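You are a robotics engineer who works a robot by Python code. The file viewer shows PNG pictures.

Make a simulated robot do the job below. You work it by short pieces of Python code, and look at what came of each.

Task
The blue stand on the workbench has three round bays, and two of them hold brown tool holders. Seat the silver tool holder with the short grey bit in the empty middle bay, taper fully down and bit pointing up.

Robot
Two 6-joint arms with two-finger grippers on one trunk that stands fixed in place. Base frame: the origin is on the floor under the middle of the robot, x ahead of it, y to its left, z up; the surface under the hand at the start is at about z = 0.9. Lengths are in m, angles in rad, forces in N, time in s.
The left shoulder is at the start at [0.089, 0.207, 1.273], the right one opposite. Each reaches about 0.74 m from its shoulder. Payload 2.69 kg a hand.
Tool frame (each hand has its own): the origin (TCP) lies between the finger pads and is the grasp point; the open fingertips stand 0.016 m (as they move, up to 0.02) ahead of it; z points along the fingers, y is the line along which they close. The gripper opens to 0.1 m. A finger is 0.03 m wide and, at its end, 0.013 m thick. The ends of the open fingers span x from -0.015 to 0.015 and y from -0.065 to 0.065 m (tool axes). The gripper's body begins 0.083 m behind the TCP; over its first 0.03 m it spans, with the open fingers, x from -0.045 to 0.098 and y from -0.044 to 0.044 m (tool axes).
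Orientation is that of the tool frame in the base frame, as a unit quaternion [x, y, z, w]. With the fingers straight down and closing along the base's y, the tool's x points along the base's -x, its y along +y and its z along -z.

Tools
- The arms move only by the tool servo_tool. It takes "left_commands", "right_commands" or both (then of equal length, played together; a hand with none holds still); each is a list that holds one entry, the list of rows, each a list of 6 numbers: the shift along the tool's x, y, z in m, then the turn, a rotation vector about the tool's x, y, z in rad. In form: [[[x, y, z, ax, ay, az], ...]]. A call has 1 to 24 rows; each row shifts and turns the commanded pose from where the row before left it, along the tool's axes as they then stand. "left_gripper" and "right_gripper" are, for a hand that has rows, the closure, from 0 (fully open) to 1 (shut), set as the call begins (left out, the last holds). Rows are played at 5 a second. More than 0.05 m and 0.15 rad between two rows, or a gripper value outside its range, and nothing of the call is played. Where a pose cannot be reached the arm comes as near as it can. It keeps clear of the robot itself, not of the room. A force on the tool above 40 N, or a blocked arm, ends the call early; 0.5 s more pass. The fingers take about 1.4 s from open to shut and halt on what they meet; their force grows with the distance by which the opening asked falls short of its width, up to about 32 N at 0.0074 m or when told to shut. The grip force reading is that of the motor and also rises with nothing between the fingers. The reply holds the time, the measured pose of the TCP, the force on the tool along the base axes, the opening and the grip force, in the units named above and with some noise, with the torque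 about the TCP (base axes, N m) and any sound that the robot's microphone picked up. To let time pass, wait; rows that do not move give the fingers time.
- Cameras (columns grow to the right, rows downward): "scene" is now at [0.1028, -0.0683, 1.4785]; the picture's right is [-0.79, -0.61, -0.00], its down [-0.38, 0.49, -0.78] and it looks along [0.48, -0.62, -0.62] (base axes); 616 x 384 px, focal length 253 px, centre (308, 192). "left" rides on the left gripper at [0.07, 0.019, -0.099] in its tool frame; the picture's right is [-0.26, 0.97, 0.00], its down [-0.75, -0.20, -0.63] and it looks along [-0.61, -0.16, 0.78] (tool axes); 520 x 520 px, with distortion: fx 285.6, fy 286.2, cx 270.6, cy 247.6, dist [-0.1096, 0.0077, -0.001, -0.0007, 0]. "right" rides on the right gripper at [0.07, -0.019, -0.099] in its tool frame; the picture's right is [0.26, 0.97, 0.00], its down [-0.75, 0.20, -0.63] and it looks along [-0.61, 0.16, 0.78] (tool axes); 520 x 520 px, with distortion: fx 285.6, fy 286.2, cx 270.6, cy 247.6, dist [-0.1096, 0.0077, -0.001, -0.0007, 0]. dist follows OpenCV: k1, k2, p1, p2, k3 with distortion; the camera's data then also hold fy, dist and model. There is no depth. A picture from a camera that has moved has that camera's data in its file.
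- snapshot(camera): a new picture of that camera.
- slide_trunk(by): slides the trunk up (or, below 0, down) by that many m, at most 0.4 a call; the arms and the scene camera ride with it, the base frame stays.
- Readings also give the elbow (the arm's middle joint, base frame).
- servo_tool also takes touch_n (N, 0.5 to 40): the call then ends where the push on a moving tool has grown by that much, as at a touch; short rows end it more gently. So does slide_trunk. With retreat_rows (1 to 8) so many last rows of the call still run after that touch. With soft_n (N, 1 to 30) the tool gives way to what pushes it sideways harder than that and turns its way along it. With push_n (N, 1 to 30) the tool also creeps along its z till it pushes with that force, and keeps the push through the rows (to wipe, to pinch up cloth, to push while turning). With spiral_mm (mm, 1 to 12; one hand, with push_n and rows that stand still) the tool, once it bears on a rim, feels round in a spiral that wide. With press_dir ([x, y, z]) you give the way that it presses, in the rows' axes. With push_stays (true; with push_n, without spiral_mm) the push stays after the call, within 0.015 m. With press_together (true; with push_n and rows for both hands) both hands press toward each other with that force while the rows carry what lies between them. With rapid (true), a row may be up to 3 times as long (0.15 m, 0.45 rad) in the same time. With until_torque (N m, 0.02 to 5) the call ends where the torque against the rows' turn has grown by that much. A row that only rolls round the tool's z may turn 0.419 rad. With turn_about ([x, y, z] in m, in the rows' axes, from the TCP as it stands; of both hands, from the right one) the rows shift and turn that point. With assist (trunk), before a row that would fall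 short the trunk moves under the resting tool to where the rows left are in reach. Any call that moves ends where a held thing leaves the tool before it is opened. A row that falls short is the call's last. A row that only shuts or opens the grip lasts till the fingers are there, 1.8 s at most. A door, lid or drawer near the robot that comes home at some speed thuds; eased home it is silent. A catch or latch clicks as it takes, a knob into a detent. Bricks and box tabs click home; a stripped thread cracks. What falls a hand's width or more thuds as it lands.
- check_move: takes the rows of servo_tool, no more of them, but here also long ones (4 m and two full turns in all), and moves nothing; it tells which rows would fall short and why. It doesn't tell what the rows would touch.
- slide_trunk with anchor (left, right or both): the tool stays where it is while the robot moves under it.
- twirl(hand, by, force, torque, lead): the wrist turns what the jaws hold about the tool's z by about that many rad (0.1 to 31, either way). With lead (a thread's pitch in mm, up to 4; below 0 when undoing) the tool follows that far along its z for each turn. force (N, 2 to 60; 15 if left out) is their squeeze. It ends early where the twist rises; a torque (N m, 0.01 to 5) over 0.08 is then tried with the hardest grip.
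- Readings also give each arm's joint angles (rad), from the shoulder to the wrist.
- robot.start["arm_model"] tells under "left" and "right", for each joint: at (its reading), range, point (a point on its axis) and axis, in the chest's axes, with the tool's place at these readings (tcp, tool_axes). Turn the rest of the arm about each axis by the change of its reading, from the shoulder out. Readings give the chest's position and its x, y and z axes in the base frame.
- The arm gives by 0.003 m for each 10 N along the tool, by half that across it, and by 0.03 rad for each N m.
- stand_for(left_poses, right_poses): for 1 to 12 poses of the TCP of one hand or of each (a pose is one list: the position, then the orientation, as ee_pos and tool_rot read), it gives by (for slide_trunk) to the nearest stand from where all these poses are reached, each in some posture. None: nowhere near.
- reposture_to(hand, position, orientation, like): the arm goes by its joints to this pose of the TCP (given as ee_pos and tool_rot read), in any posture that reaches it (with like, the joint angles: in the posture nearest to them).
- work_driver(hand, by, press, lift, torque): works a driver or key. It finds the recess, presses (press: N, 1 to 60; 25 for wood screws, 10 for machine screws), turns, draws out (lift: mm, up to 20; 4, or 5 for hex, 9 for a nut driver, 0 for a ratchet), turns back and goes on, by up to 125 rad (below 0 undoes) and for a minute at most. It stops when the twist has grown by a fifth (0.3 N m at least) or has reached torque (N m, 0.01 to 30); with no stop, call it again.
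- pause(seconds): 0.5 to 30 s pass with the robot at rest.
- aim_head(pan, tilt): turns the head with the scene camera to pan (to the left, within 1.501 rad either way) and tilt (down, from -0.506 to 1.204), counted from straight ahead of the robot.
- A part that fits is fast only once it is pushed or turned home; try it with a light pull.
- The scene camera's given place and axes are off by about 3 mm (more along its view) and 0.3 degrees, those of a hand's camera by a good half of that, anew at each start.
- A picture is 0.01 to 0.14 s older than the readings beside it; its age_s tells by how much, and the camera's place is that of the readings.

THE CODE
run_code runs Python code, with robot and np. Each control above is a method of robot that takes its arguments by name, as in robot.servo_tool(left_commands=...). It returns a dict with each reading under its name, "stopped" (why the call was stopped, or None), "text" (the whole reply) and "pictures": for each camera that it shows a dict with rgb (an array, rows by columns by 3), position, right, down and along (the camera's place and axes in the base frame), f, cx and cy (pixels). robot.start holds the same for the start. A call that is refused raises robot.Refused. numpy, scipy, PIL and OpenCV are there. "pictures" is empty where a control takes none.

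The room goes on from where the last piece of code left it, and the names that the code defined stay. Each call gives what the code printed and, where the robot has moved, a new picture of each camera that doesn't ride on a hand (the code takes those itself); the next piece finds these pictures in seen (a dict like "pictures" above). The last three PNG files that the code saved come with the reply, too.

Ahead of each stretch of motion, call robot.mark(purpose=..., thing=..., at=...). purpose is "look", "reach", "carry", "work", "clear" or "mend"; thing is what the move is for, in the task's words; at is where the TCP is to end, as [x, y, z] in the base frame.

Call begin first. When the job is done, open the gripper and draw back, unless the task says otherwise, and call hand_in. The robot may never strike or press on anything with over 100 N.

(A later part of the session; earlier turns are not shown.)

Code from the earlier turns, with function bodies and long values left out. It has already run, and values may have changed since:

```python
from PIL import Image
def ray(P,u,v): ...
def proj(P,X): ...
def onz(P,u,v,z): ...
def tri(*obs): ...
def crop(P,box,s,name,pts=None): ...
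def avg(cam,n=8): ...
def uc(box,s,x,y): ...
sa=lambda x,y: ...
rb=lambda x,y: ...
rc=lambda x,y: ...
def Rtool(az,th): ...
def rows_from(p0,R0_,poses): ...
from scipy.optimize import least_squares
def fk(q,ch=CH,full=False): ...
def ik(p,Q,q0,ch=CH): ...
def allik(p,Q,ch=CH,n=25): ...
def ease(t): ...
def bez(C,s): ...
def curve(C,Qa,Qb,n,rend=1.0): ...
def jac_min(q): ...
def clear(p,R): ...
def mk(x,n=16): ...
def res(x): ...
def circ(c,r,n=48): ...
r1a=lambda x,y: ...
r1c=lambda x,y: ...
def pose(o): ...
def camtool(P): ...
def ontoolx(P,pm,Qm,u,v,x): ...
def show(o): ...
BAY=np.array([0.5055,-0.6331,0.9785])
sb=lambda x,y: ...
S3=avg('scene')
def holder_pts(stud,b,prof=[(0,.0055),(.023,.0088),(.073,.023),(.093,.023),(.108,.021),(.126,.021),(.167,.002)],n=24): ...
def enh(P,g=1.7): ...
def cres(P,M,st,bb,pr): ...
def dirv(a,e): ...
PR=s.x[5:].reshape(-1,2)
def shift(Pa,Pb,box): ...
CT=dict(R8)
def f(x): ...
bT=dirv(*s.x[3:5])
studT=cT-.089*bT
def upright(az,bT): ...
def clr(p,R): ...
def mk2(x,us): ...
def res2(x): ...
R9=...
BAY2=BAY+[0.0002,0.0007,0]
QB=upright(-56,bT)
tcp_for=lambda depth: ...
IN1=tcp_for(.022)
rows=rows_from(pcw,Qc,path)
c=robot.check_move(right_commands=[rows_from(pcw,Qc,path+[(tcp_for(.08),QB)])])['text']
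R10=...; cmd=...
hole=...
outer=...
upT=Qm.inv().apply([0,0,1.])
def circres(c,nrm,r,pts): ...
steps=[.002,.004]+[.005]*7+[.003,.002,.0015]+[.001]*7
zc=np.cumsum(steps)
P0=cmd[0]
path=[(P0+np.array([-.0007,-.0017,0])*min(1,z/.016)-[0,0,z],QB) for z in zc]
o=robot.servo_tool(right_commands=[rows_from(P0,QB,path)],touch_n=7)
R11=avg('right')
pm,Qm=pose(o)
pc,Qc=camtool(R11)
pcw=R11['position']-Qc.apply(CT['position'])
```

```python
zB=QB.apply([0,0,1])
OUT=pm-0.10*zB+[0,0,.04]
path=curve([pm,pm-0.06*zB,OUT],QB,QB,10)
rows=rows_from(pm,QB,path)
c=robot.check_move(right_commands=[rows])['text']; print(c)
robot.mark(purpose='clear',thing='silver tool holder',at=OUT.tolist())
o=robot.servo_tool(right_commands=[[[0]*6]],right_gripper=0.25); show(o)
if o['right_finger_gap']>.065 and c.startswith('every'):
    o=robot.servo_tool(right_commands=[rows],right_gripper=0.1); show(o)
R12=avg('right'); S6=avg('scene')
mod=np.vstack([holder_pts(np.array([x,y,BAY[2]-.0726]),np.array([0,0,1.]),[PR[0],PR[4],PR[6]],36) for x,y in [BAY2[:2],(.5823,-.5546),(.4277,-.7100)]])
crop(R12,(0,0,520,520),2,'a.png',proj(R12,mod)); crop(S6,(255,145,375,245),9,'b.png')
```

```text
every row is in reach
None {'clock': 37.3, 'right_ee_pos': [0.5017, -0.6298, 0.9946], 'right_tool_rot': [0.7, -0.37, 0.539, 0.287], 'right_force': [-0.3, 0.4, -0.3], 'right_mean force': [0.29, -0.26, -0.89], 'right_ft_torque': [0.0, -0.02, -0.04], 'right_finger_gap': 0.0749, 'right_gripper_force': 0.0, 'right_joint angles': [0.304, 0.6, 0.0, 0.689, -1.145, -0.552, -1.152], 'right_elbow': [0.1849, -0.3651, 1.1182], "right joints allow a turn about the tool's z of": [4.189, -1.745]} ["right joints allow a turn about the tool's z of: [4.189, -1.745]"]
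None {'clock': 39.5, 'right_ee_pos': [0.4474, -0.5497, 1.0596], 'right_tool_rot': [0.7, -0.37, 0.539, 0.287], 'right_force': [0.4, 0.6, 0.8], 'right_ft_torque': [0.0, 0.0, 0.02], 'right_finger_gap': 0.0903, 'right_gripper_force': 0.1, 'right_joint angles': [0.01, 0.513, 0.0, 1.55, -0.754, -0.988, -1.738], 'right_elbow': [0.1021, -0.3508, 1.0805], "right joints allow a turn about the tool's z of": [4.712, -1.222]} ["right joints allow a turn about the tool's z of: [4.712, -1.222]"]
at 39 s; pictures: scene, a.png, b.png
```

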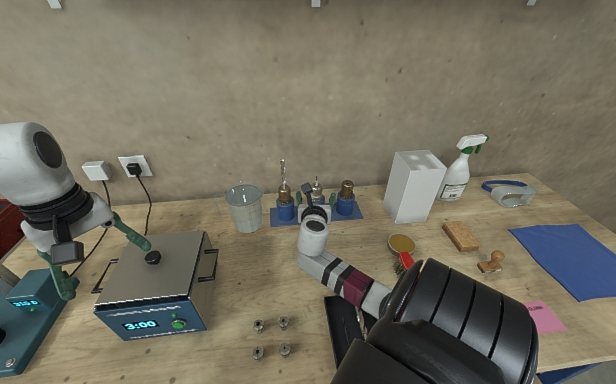

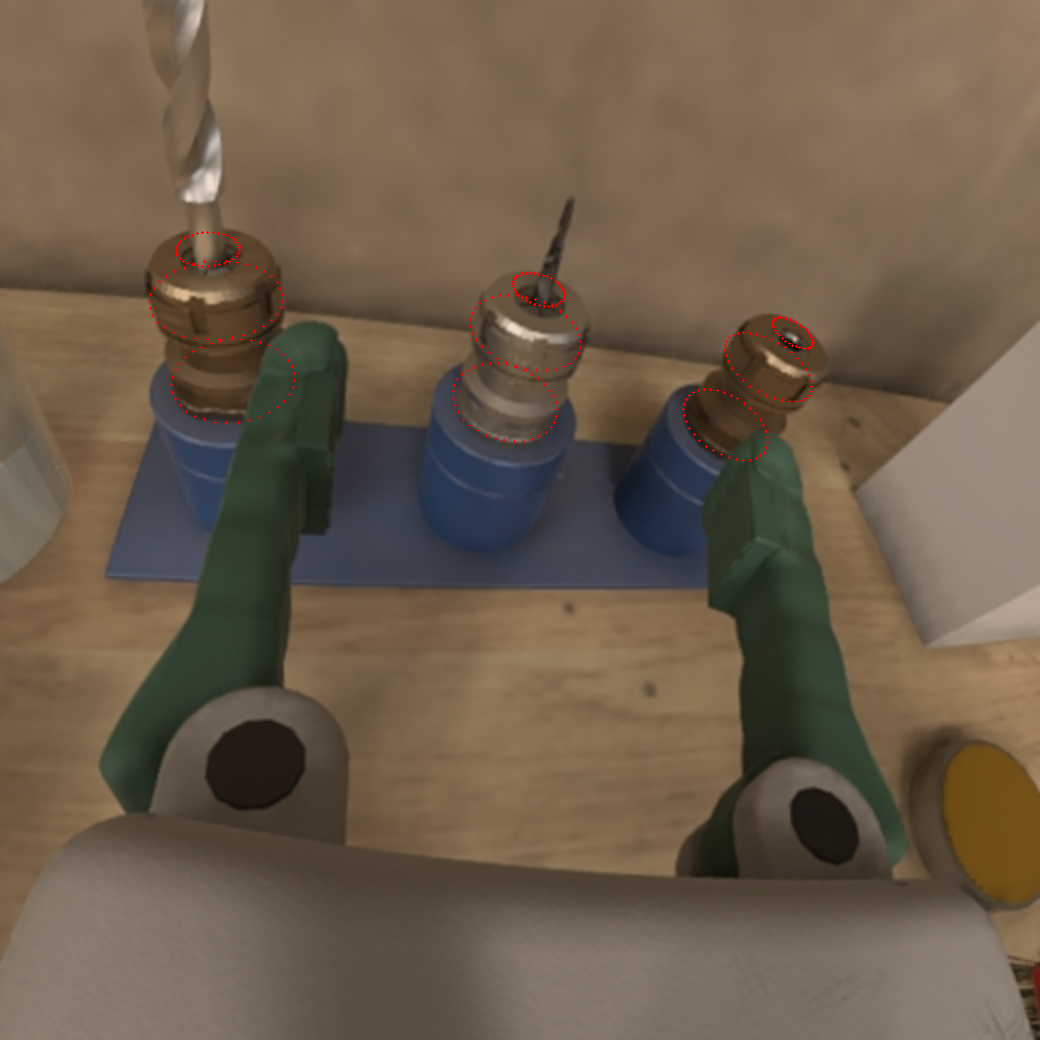

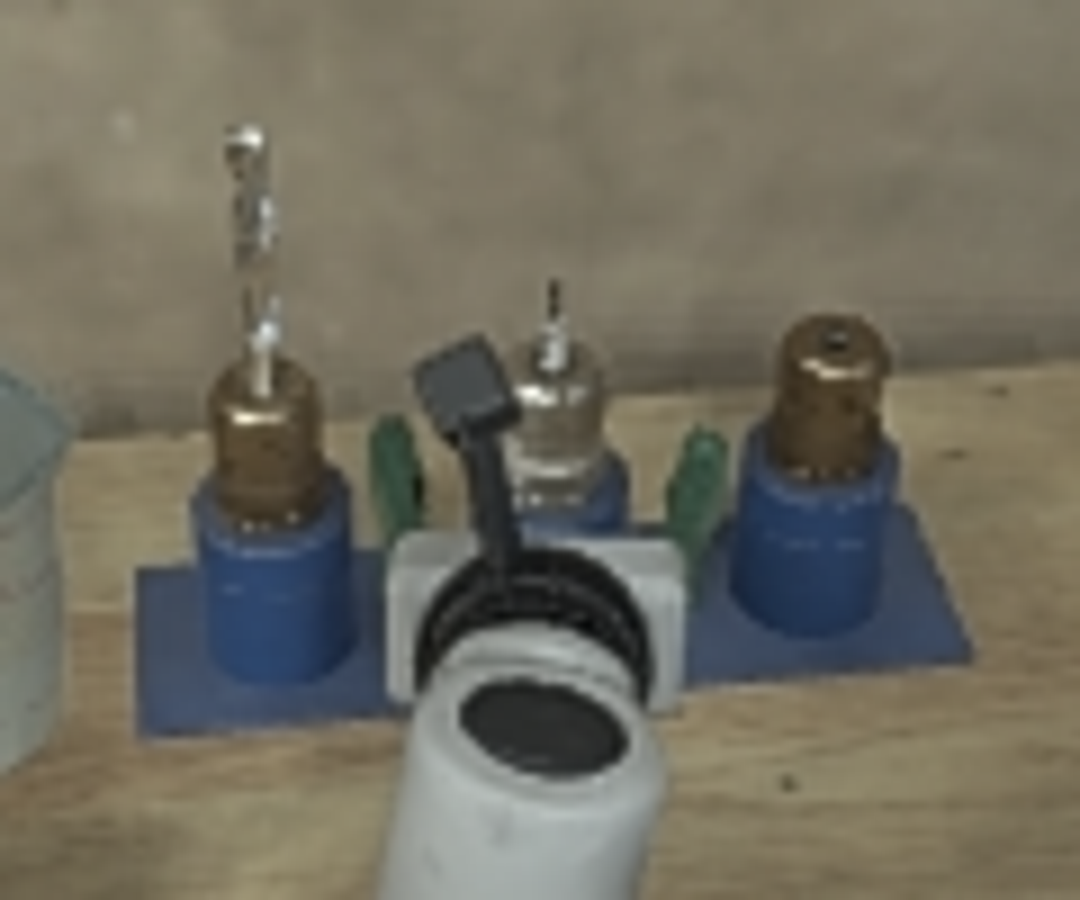

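```python
crop(enh(R12,1.5),(195,85,315,285),7,'a.png',proj(R12,[[BAY2[0],BAY2[1],BAY[2]-.0726+s_] for s_ in (.13,.17)]))
r12=lambda x,y:(R12,*uc((0,0),2,x,y)); s6=lambda x,y:(S6,*uc((255,145),9,x,y))
def zat(ob,xy):
    o_,d=ray(*ob); t=np.dot(np.array(xy)-o_[:2],d[:2])/np.dot(d[:2],d[:2]); return o_+t*d
print('left',zat(r12(209,254),(.5823,-.5546)),'mid',zat(r12(543,296),BAY2[:2]),'right',zat(r12(793,339),(.4277,-.71)),'tip',zat(r12(571,198),BAY2[:2]))
d=np.abs(S6['rgb'].astype(int)-S3['rgb'].astype(int)).max(2)
Image.fromarray(np.clip(d*4,0,255).astype(np.uint8)).resize((1232,768)).save('b.png')
```

```text
left [ 0.5823 -0.5547  1.0338] mid [ 0.5037 -0.6335  1.0335] right [ 0.4259 -0.71    1.0335] tip [ 0.5044 -0.6331  1.0707]
at 39 s; pictures: a.png, b.png
```

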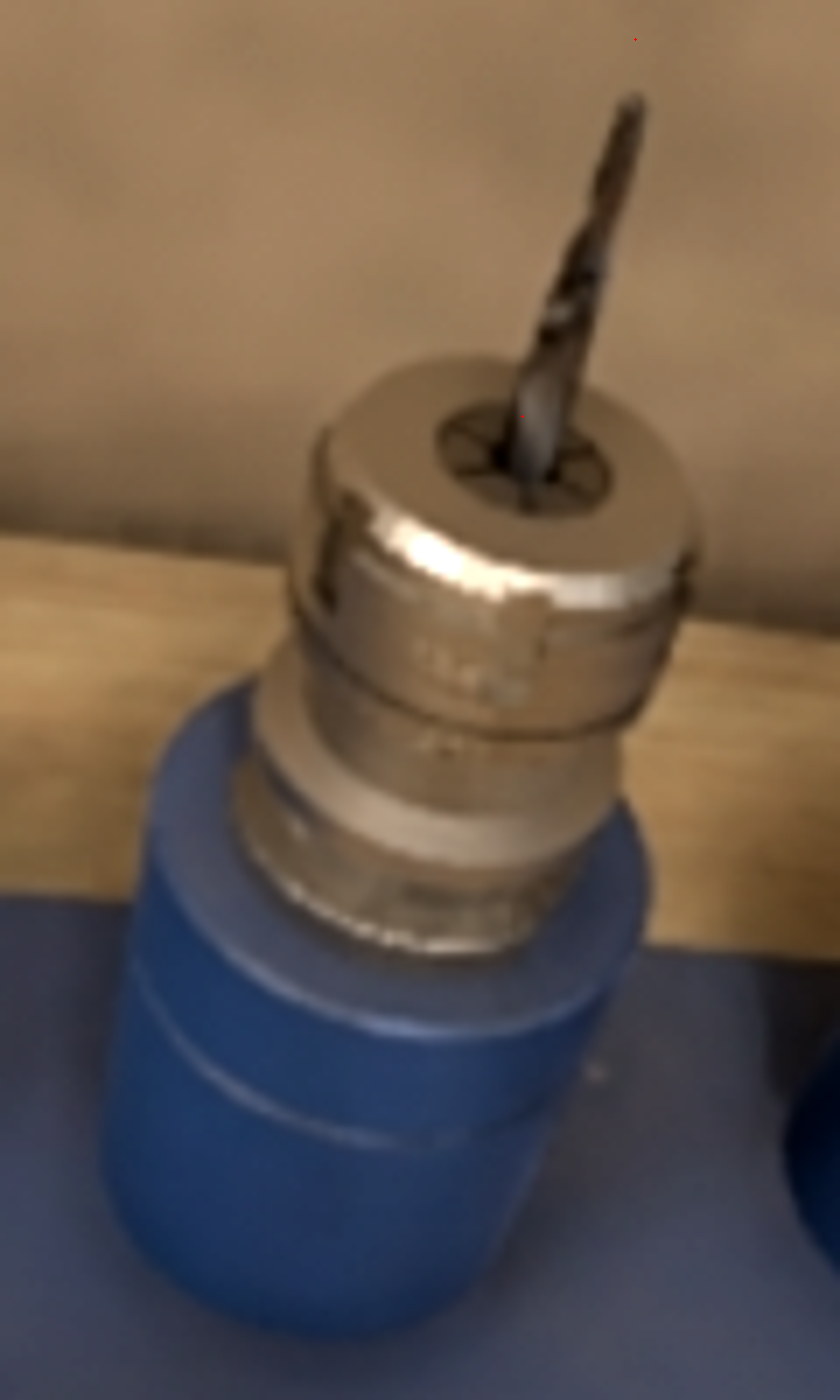

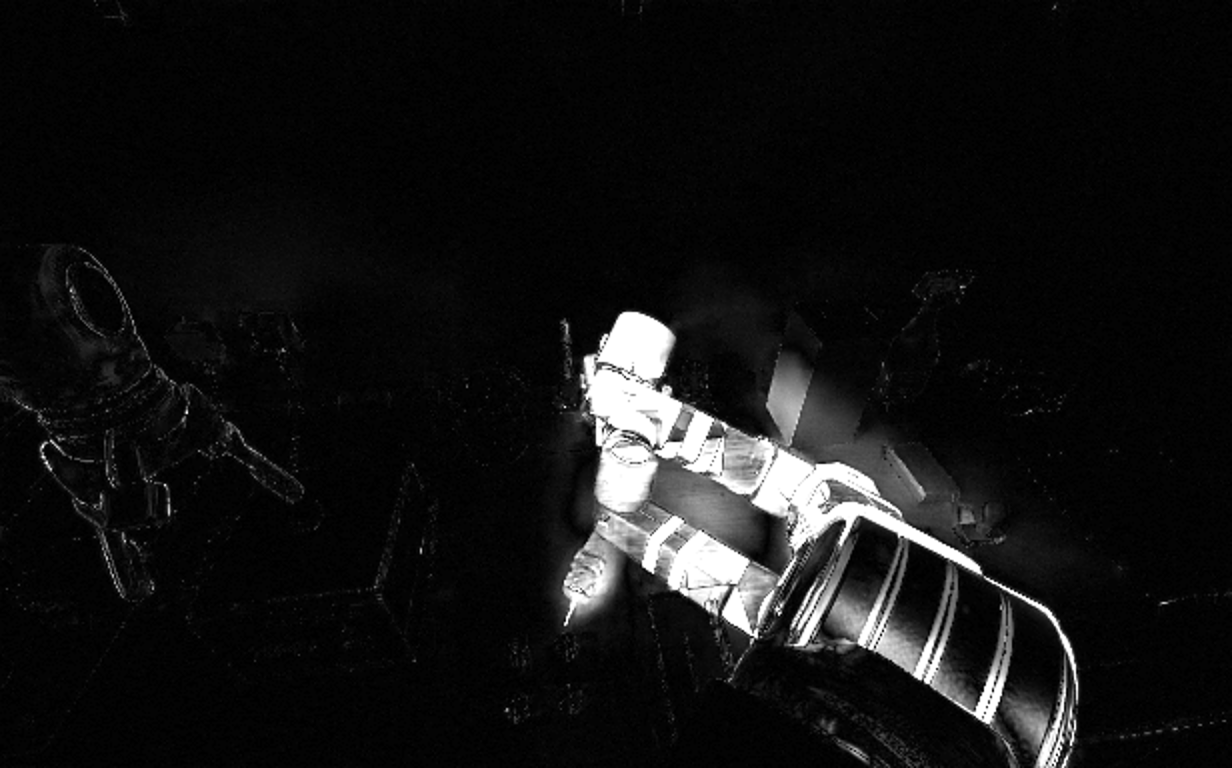

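Request:
hand_in()

```text
Handed in.
```

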